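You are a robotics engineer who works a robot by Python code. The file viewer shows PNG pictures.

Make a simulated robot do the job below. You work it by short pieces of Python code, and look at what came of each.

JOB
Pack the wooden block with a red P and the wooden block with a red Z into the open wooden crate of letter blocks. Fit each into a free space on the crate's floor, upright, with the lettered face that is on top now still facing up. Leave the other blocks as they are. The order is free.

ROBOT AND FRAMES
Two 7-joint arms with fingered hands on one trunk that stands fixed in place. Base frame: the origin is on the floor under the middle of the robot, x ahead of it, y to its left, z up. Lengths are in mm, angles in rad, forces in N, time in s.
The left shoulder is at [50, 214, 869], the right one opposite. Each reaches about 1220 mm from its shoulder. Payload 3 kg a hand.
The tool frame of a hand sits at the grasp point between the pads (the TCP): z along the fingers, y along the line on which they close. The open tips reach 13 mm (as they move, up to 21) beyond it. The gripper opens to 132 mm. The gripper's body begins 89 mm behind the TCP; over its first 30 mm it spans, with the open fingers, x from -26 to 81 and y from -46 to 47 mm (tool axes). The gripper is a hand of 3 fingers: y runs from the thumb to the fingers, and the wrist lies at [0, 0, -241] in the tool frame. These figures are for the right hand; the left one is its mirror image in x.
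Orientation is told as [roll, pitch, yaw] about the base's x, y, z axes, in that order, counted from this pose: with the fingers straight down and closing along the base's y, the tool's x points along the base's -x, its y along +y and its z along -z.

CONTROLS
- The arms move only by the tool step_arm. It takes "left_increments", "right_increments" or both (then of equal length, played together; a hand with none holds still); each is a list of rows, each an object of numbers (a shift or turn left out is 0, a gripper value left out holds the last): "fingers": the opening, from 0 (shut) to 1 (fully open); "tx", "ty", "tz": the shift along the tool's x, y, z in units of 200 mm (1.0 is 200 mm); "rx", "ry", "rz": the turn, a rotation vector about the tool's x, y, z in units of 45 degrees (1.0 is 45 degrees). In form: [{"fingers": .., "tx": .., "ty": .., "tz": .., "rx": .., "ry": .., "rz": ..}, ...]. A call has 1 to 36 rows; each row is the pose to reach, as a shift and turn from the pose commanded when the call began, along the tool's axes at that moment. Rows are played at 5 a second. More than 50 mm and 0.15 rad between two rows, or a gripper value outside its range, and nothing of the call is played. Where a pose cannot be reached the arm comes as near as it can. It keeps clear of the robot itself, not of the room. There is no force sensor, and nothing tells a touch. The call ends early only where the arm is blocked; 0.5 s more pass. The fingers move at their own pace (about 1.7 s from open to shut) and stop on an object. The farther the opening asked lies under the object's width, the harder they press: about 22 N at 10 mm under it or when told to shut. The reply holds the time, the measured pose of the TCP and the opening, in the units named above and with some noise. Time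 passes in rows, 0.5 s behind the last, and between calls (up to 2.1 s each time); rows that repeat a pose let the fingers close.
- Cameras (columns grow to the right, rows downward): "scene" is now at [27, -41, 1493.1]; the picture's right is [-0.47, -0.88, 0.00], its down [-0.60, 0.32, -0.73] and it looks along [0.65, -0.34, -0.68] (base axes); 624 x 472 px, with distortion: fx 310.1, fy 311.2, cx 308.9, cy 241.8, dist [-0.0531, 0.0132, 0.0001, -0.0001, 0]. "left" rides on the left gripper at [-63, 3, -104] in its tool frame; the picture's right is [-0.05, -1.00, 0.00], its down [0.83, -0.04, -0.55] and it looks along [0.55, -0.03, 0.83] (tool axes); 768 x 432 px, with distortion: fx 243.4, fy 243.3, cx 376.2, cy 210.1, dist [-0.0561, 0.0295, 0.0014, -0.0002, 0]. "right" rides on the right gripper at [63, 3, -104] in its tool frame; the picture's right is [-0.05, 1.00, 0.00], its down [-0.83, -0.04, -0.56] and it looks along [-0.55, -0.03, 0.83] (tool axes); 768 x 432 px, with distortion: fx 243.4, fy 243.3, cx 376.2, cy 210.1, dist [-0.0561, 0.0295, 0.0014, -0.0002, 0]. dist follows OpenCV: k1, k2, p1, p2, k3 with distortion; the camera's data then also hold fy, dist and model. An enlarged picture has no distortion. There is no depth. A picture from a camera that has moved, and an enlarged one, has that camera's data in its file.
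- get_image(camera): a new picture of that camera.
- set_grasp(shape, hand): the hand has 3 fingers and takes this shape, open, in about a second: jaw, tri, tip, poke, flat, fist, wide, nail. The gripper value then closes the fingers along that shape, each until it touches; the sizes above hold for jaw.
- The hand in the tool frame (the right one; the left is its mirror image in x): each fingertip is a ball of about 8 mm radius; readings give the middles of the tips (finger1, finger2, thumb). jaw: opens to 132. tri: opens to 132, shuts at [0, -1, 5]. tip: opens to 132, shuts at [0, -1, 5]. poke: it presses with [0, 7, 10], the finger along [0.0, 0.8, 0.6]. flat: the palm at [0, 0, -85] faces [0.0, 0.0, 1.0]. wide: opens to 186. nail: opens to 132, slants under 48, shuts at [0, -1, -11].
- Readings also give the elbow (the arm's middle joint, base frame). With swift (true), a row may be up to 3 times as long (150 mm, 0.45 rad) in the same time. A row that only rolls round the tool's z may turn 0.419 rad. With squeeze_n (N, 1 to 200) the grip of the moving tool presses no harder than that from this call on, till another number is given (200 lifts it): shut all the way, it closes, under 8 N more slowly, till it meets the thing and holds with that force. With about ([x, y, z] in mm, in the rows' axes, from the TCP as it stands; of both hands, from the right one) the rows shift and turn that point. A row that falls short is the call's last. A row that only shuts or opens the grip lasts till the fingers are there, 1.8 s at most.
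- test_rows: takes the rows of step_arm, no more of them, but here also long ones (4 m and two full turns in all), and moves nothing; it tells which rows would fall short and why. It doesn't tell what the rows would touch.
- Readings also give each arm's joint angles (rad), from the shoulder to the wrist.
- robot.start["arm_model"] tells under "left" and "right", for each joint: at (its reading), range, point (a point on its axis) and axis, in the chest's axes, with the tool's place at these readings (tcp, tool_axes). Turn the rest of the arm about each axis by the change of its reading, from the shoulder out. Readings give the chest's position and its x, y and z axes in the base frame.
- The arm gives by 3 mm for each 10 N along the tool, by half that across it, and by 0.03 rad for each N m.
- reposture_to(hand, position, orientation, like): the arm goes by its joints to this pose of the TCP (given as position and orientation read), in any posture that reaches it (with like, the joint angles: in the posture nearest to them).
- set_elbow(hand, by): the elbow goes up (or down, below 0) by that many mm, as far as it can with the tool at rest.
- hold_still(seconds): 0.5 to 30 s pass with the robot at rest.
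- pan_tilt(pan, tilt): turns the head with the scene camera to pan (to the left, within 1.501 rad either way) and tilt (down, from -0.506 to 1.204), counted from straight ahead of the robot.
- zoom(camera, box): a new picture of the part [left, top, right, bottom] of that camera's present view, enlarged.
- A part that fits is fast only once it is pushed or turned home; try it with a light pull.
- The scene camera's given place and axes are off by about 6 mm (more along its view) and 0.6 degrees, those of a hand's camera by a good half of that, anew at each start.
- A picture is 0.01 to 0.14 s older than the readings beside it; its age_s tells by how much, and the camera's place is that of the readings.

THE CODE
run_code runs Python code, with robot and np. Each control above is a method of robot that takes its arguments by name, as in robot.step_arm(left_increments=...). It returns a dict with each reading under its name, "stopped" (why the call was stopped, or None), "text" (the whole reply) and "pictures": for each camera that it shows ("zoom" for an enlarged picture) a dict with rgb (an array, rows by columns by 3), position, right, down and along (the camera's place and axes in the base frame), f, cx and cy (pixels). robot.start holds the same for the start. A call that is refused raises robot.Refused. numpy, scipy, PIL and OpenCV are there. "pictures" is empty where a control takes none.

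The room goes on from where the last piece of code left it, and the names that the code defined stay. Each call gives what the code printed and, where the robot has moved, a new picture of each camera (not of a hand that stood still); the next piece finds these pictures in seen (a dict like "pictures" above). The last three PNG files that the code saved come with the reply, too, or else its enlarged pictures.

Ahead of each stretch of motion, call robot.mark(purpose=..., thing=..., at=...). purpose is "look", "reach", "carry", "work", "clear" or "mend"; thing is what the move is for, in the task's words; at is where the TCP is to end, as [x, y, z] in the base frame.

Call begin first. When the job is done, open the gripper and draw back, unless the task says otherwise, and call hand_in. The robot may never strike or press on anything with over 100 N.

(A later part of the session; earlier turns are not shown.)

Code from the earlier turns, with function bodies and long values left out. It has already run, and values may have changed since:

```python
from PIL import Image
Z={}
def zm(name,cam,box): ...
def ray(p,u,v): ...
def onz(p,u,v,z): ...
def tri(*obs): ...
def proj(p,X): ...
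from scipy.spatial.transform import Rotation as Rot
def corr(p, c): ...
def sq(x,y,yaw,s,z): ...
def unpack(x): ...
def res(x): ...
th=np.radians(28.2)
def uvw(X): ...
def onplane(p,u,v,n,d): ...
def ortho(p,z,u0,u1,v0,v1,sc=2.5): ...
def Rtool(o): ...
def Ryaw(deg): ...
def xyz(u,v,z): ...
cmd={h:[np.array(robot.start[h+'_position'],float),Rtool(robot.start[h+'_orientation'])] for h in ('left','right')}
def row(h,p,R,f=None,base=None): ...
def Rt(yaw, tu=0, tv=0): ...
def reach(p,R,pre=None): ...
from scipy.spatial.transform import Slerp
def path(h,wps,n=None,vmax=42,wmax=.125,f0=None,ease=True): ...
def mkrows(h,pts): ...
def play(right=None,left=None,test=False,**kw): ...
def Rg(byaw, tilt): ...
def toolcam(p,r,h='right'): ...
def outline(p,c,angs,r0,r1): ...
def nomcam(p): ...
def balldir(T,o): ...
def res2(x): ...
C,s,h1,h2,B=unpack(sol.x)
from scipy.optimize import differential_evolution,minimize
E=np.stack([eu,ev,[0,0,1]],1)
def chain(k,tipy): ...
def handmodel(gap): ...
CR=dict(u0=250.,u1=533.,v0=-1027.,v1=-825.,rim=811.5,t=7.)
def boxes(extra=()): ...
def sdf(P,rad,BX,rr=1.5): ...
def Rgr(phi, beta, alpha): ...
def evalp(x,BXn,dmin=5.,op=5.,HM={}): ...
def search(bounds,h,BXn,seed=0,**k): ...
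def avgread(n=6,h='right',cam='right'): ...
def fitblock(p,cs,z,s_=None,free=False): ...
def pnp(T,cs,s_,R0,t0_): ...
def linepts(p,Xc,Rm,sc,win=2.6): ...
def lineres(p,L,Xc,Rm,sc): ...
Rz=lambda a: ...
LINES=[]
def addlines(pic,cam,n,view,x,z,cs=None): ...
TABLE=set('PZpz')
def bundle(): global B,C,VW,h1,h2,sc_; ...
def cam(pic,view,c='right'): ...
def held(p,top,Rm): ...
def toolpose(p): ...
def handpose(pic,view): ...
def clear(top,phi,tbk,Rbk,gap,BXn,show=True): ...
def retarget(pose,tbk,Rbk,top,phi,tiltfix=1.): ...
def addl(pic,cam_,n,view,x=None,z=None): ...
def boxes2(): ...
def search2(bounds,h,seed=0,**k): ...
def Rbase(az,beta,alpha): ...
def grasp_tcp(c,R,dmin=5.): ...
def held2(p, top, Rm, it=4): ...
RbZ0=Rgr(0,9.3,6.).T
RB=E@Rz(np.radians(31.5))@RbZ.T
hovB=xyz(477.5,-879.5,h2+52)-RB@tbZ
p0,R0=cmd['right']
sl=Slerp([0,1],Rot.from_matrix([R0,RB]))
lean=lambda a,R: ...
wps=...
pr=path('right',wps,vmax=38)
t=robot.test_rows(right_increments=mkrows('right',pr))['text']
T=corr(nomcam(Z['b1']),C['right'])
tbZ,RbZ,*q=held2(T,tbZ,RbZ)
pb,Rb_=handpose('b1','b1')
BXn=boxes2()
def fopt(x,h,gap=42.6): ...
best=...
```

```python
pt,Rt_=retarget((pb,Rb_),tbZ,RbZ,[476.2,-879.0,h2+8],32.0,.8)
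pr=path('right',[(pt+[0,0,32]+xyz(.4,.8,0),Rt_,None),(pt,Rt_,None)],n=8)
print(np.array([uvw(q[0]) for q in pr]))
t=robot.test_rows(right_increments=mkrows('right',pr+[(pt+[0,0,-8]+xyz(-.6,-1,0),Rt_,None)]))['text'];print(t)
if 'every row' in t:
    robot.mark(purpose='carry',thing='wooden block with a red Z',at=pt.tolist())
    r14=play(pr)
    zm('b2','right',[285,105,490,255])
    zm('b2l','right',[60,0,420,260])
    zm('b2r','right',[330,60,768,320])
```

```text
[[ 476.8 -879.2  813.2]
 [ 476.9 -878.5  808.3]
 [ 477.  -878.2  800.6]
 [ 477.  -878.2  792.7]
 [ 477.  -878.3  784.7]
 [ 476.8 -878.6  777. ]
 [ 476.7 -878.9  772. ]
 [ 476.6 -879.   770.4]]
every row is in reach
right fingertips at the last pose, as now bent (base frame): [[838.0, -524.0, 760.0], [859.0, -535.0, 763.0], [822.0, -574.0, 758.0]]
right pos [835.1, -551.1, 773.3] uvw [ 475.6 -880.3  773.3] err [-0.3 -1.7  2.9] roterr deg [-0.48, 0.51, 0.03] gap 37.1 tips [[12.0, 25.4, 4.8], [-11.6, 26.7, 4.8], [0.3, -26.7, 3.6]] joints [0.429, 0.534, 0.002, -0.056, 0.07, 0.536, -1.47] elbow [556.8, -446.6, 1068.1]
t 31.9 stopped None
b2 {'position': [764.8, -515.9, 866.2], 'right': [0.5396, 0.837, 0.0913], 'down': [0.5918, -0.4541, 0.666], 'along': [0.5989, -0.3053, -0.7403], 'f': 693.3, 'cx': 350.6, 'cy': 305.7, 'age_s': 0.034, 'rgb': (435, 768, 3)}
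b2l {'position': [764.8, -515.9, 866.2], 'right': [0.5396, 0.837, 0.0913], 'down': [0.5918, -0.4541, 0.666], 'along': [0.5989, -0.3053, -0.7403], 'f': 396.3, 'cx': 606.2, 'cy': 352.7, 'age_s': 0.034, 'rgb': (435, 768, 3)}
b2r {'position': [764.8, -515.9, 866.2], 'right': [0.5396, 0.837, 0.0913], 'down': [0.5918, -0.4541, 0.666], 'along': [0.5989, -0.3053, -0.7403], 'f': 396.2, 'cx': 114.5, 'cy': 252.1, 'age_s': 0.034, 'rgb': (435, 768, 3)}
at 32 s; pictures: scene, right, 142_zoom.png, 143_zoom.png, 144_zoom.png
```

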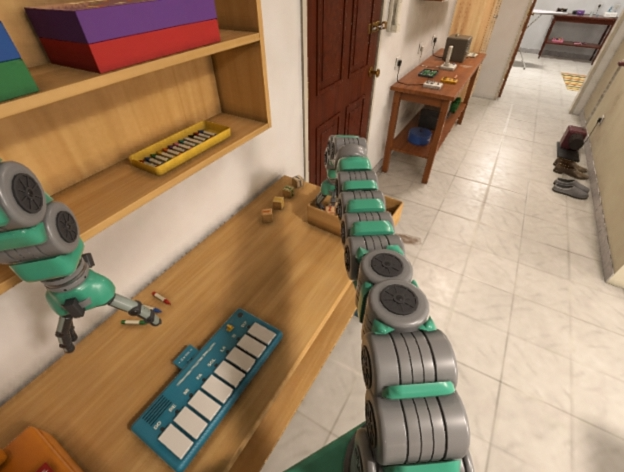

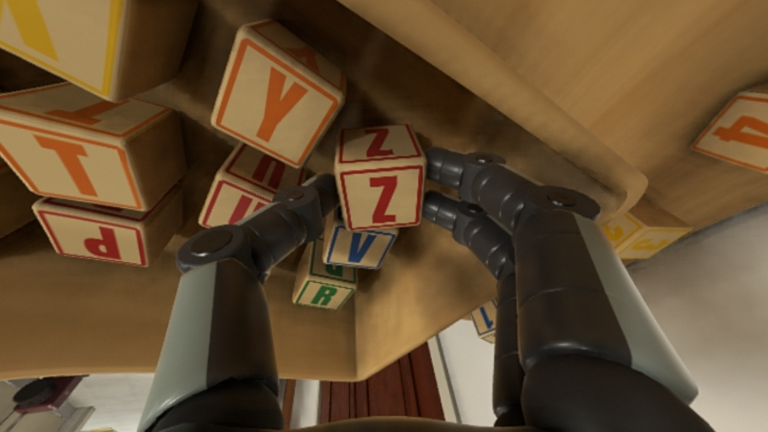

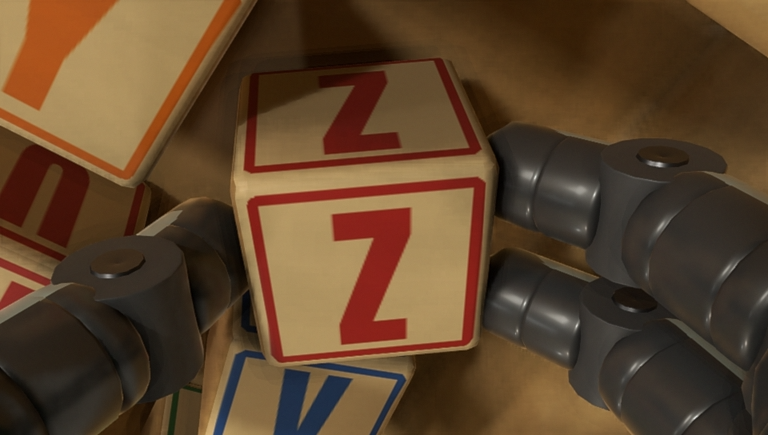

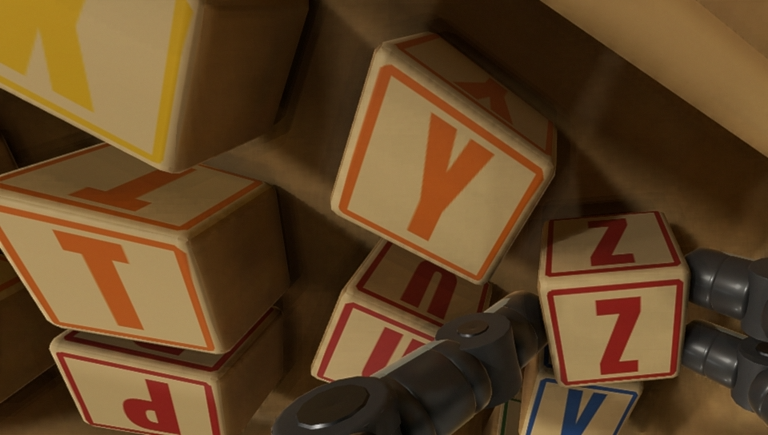

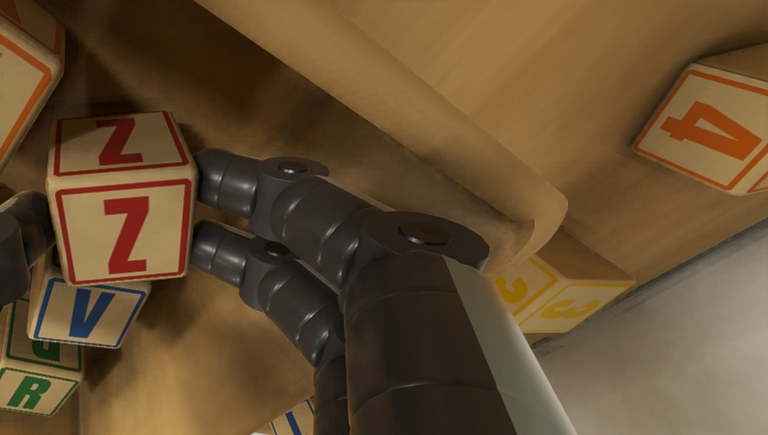

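```python
for pic,n in (('b2l','Y'),('b2l','T'),('b2l','q'),('b2r','V'),('b2r','R')):addl(pic,'right',n,'b2')
import io,contextlib
with contextlib.redirect_stdout(io.StringIO()) as f_:bundle()
print([l for l in f_.getvalue().split('\n') if l[:2] in('rm','b2','Y ','V ','U ')])
T=corr(nomcam(Z['b2']),C['right'])
tbZ,RbZ,*q=held2(T,tbZ,RbZ);print(tbZ,np.degrees(Rot.from_matrix(RbZ0.T@RbZ).as_rotvec()),q)
pb,Rb_=handpose('b2','b2');top=uvw(pb+Rb_@tbZ);print('tcp',uvw(pb),'top',top,np.degrees(Rot.from_matrix(E.T@Rb_@RbZ).as_euler('xyz')),h2)
BXn=boxes2()
# clearance with the hand's present orientation kept
Rk=E.T@Rb_;phi=np.degrees(Rot.from_matrix(Rk@RbZ).as_euler('xyz'))[2];Rbk=Rk.T@Rz(np.radians(phi))
for du,dv in ((0,0),(-.5,0),(-1,0),(0,-.5),(0,.5),(-.5,-.5),(.5,0)):clear([top[0]+du,top[1]+dv,h2+.3],phi.round(1),tbZ,Rbk,42.6,BXn)
```

```text
b2l Y [9 9 9 9] [ 422. -866.] -7.4 rms 0.05
b2l T [9 8 5 5] [ 357.  -926.6] 8.3 rms 0.05
b2l q [7 9 9 1] [ 357.9 -974.7] 1.8 rms 0.08
b2r V [9 6 9 2] [ 487.6 -926.1] 11.7 rms 0.13
b2r R [9 9 0 0] [ 488.1 -986.7] 1.8 rms 0.06
['rms 0.28 sc 33.38 h 760.1 768.4', 'b2 [0.1 0.2 0.6] [0.07, 0.02, -0.02]', 'U [ 422.7 -926.2] -8.6', 'V [ 487.7 -925.9] 11.8', 'Y [ 422.4 -866.2] -7.3']
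[-1.4  0.9 -5.4] [-0.6 -1.6  0.1] [np.float64(0.03975052335017182), 36, 27]
tcp [ 475.9 -879.7  772.4] top [ 476.6 -880.   778. ] [ 0.2 -0.4 32.2] 768.4037525324273
[ 476.6 -880.   768.7] 32.2 42.6 {'U': 1.5, 'Y': 2.0, 'near': 1.5, 'end': 1.0} block {'V': 1.8, 'Y': 7.7} 817
[ 476.1 -880.   768.7] 32.2 42.6 {'U': 1.5, 'Y': 1.8, 'near': 1.5, 'end': 1.3} block {'V': 1.9, 'Y': 7.2} 816
[ 475.6 -880.   768.7] 32.2 42.6 {'U': 1.4, 'Y': 1.5, 'near': 1.5, 'end': 1.7} block {'V': 2.0, 'Y': 6.7} 816
[ 476.6 -880.5  768.7] 32.2 42.6 {'U': 1.2, 'Y': 2.4, 'near': 1.9, 'end': 1.0} block {'V': 1.3, 'Y': 7.8} 817
[ 476.6 -879.5  768.7] 32.2 42.6 {'U': 1.9, 'Y': 1.6, 'near': 1.0, 'end': 1.0} block {'V': 2.3, 'Y': 7.7} 816
[ 476.1 -880.5  768.7] 32.2 42.6 {'U': 1.1, 'Y': 2.2, 'near': 1.9, 'end': 1.3} block {'V': 1.4, 'Y': 7.3} 817
[ 477.1 -880.   768.7] 32.2 42.6 {'U': 1.6, 'Y': 2.3, 'near': 1.5, 'end': 0.6} block {'V': 1.7, 'Y': 8.2} 817
at 32 s; pictures: none, as the robot has not moved
```

```python
p,R=cmd['right'];pd=p+xyz(-.6,.2,-9.5)
pr=path('right',[(pd,R,None)],n=4)
robot.mark(purpose='carry',thing='wooden block with a red Z',at=pd.tolist())
r15=play(pr)
zm('b3l','right',[60,0,420,260])
for pic,n in (('b3l','Y'),('b3l','T')):addl(pic,'right',n,'b3')
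with contextlib.redirect_stdout(io.StringIO()) as f_:bundle()
pb,Rb_=handpose('b3l','b3');top=uvw(pb+Rb_@tbZ);print('top',top,h2)
if r15['stopped'] is None and top[2]-h2<2:
    robot.mark(purpose='clear',thing='wooden block with a red Z',at=pd.tolist())
    r16=play([(pd,R,.338)])
    zm('b4','right',[285,105,490,255])
    zm('b4r','right',[330,60,768,320])
```

```text
right pos [833.9, -550.4, 763.8] uvw [ 474.8 -879.1  763.8] err [-0.9 -0.9  2.9] roterr deg [-0.48, 0.51, 0.03] gap 37.1 tips [[12.0, 25.4, 4.8], [-11.6, 26.7, 4.8], [0.3, -26.7, 3.6]] joints [0.431, 0.529, 0.002, -0.042, 0.07, 0.522, -1.473] elbow [556.8, -446.6, 1068.1]
t 32.9 stopped None
b3l {'position': [764.3, -515.6, 856.8], 'right': [0.5393, 0.8372, 0.0908], 'down': [0.593, -0.4542, 0.6648], 'along': [0.5978, -0.3048, -0.7414], 'f': 396.3, 'cx': 606.2, 'cy': 352.7, 'age_s': 0.032, 'rgb': (435, 768, 3)}
b3l Y [9 9 9 9] [ 422.3 -866.1] -7.4 rms 0.05
b3l T [9 7 0 2] [ 357.6 -926.6] 8.2 rms 0.05
top [ 475.9 -879.1  768.9] 768.3851130540704
right pos [833.9, -550.4, 763.8] uvw [ 474.8 -879.1  763.8] err [-0.9 -0.9  2.9] roterr deg [-0.48, 0.51, 0.03] gap 44.1 tips [[12.0, 30.1, 5.6], [-11.5, 29.8, 4.9], [-0.4, -30.7, 3.1]] joints [0.431, 0.529, 0.002, -0.04, 0.07, 0.52, -1.473] elbow [556.6, -447.0, 1068.7]
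t 34.1 stopped None
b4 {'position': [764.3, -515.5, 856.7], 'right': [0.5393, 0.8372, 0.0909], 'down': [0.5925, -0.4539, 0.6655], 'along': [0.5984, -0.3051, -0.7408], 'f': 693.3, 'cx': 350.6, 'cy': 305.7, 'age_s': 0.033, 'rgb': (435, 768, 3)}
b4r {'position': [764.3, -515.5, 856.7], 'right': [0.5393, 0.8372, 0.0909], 'down': [0.5925, -0.4539, 0.6655], 'along': [0.5984, -0.3051, -0.7408], 'f': 396.2, 'cx': 114.5, 'cy': 252.1, 'age_s': 0.033, 'rgb': (435, 768, 3)}
at 34 s; pictures: scene, right, 147_zoom.png, 149_zoom.png, 150_zoom.png
```

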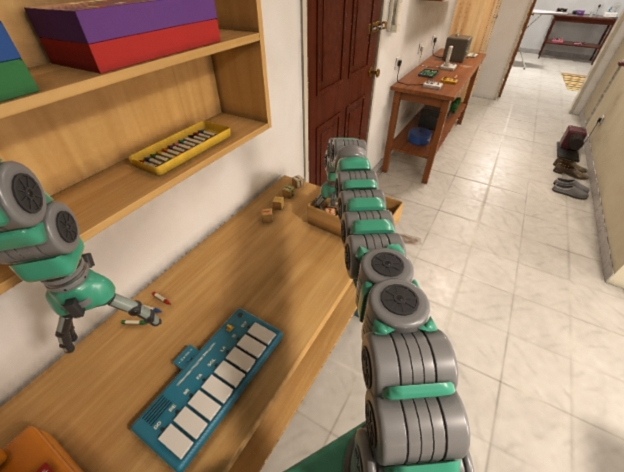

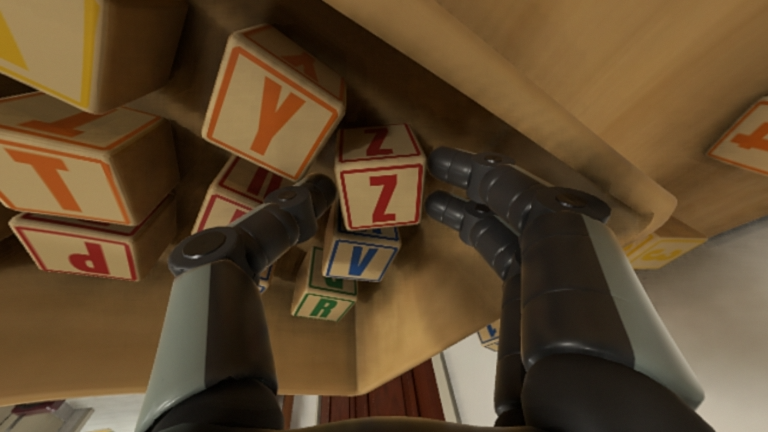

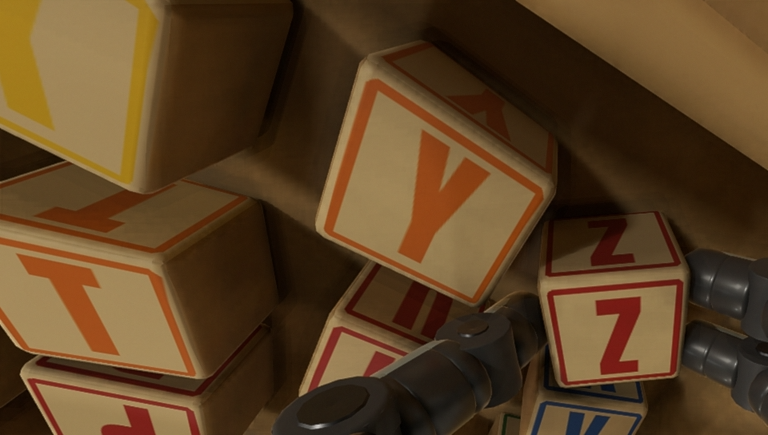

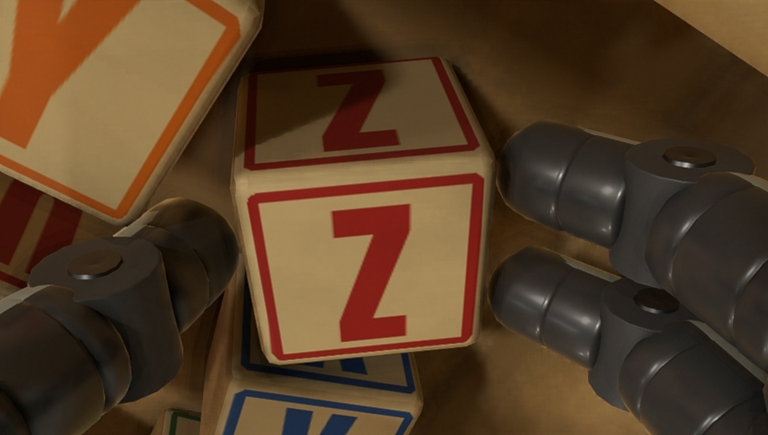

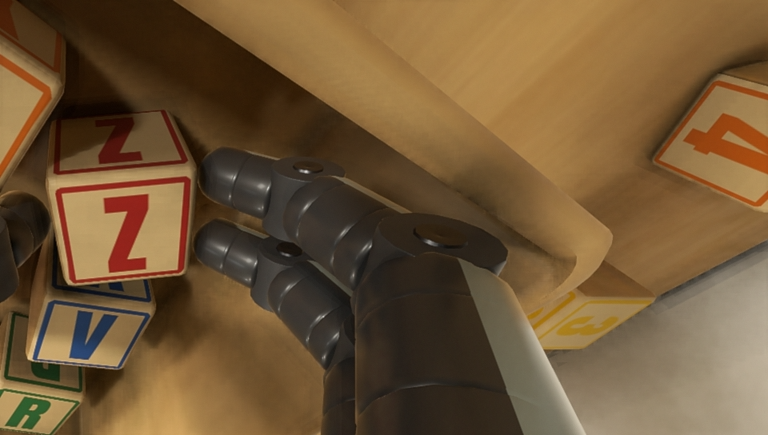

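```python
p0,R0=cmd['right'];Rend=Ryaw(-30);pend=np.array([640.,-545,960])
sl=Slerp([0,1],Rot.from_matrix([R0,Rend]))
wps=[(p0+[0,0,22],R0,None),(p0+[0,0,52]+xyz(-2,0,0),R0,None),(p0+[0,0,95]+xyz(-25,8,0),R0,.4),(pend,Rend,1.)]
pr=path('right',wps,vmax=34)
print(np.array([np.r_[uvw(q[0]),q[2]*132] for q in pr]))
t=robot.test_rows(right_increments=mkrows('right',pr))['text'];print(t)
if 'every row' in t:
    robot.mark(purpose='clear',thing='wooden block with a red Z',at=pend.tolist())
    r17=play(pr)
    zm('f1','right',[250,100,530,310])
    zm('f2','scene',[245,160,415,270])
```

```text
[[ 476.  -878.8  766.7   44.6]
 [ 476.  -878.8  783.9   44.6]
 [ 474.2 -878.8  811.1   44.6]
 [ 464.1 -875.7  837.7   47.8]
 [ 447.8 -869.5  859.9   54.1]
 [ 431.3 -861.9  879.2   61.3]
 [ 413.4 -852.6  897.6   70. ]
 [ 394.  -841.3  914.6   80.2]
 [ 373.  -828.2  929.9   92. ]
 [ 350.3 -813.2  943.2  105.2]
 [ 327.2 -797.3  953.4  119.2]
 [ 311.7 -786.5  958.5  128.7]
 [ 306.5 -782.7  960.   132. ]]
every row is in reach
right fingertips at the last pose, as now bent (base frame): [[646.0, -512.0, 958.0], [666.0, -524.0, 958.0], [625.0, -571.0, 960.0]]
right pos [642.5, -544.3, 962.6] uvw [ 309.  -783.3  962.6] err [2.5 0.7 2.6] roterr deg [-0.6, 0.22, 0.03] gap 118.0 tips [[12.0, 69.7, 5.6], [-11.7, 68.5, 6.1], [-0.3, -71.5, 5.1]] joints [0.499, 0.272, 0.002, 0.206, -0.014, 0.499, -1.548] elbow [433.0, -421.8, 1323.3]
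t 37.2 stopped None
f1 {'position': [590.0, -507.8, 1067.0], 'right': [0.5436, 0.8392, -0.0109], 'down': [0.7006, -0.4466, 0.5565], 'along': [0.4622, -0.3102, -0.8308], 'f': 492.2, 'cx': 354.6, 'cy': 228.9, 'age_s': 0.029, 'rgb': (435, 768, 3)}
f2 {'position': [27.0, -41.0, 1493.1], 'right': [-0.47, -0.8826, 0.0], 'down': [-0.6009, 0.32, -0.7325], 'along': [0.6466, -0.3443, -0.6807], 'f': 1128.8, 'cx': 234.0, 'cy': 333.9, 'age_s': 0.03, 'rgb': (471, 624, 3)}
at 37 s; pictures: scene, right, 154_zoom.png, 155_zoom.png
```

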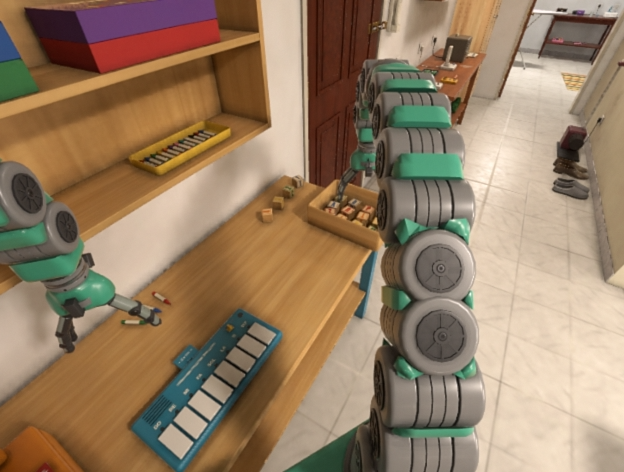

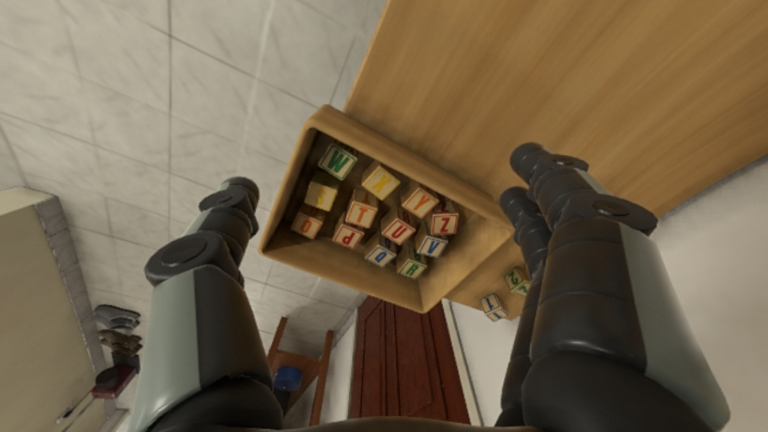

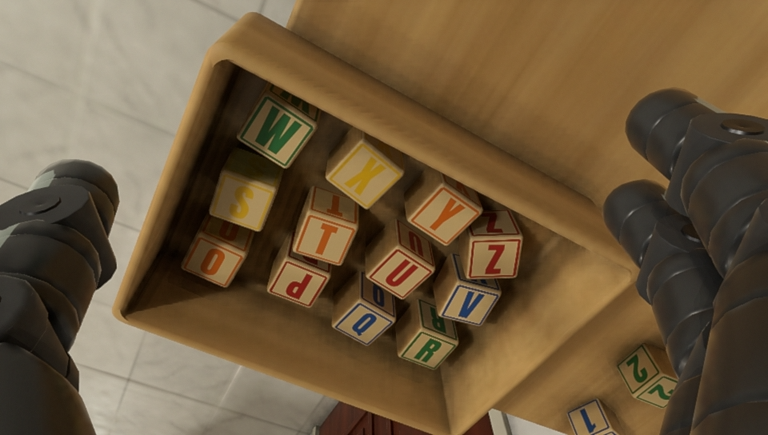

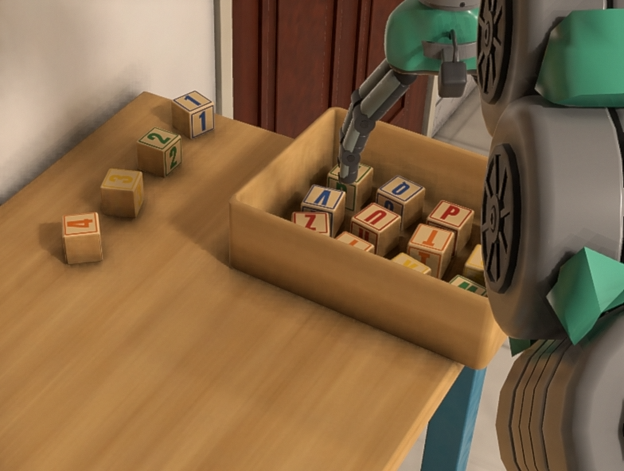

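```python
zm('f3','right',[285,135,475,290])
B['z']=np.r_[xyz(475.9,-879.3,0)[:2],th+np.radians(32.2)];TABLE.discard('z')
keep=list(LINES);D={}
with contextlib.redirect_stdout(io.StringIO()):
    for n in 'OQRSTUVWXYqz':D[n]=addl('f3','right',n,'f')
LINES[:]=keep
off=np.median([D[n][:2]-B[n][:2] for n in 'OQRSTUVWXY' if D[n] is not None],axis=0);print('view offset',off)
for n,x in D.items():
    if x is not None:print({'q':'P','z':'Z'}.get(n,n),'shift',x[:2]-B[n][:2]-off,'turn',np.degrees(x[2]-B[n][2]).round(1))
```

```text
f3 {'position': [590.2, -507.8, 1067.0], 'right': [0.5436, 0.8392, -0.0112], 'down': [0.7011, -0.4468, 0.5557], 'along': [0.4614, -0.3099, -0.8313], 'f': 674.1, 'cx': 372.9, 'cy': 211.2, 'age_s': 0.026, 'rgb': (435, 768, 3)}
view offset [1.  0.5]
O shift [ 0.1 -0. ] turn 0.1
Q shift [-1.1 -0.4] turn -0.8
R shift [0.2 0.2] turn 0.1
S shift [-0.1 -0.1] turn 0.2
T shift [0. 0.] turn 0.1
U shift [0.  0.1] turn 0.0
V shift [0.1 0.2] turn 0.0
W shift [-0.1 -0.2] turn 0.1
X shift [-0.1 -0.1] turn 0.1
Y shift [-0.   0.1] turn 0.1
P shift [0.1 0.1] turn 0.0
Z shift [-0.3  0.4] turn 0.0
at 37 s; pictures: 157_zoom.png
```

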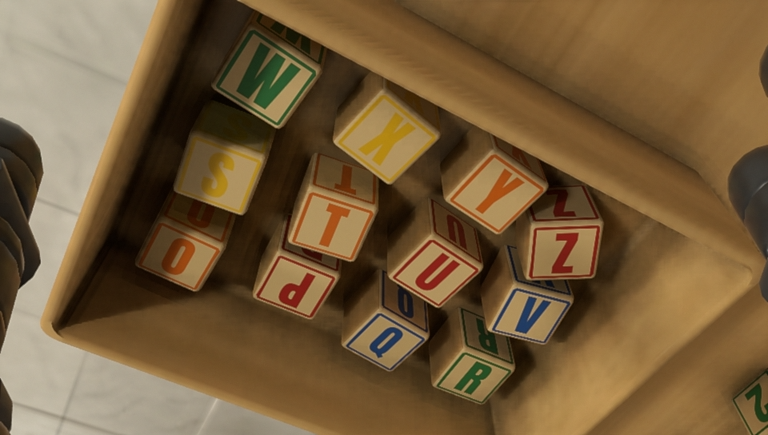

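Request:
hand_in()

```text
Handed in.
```

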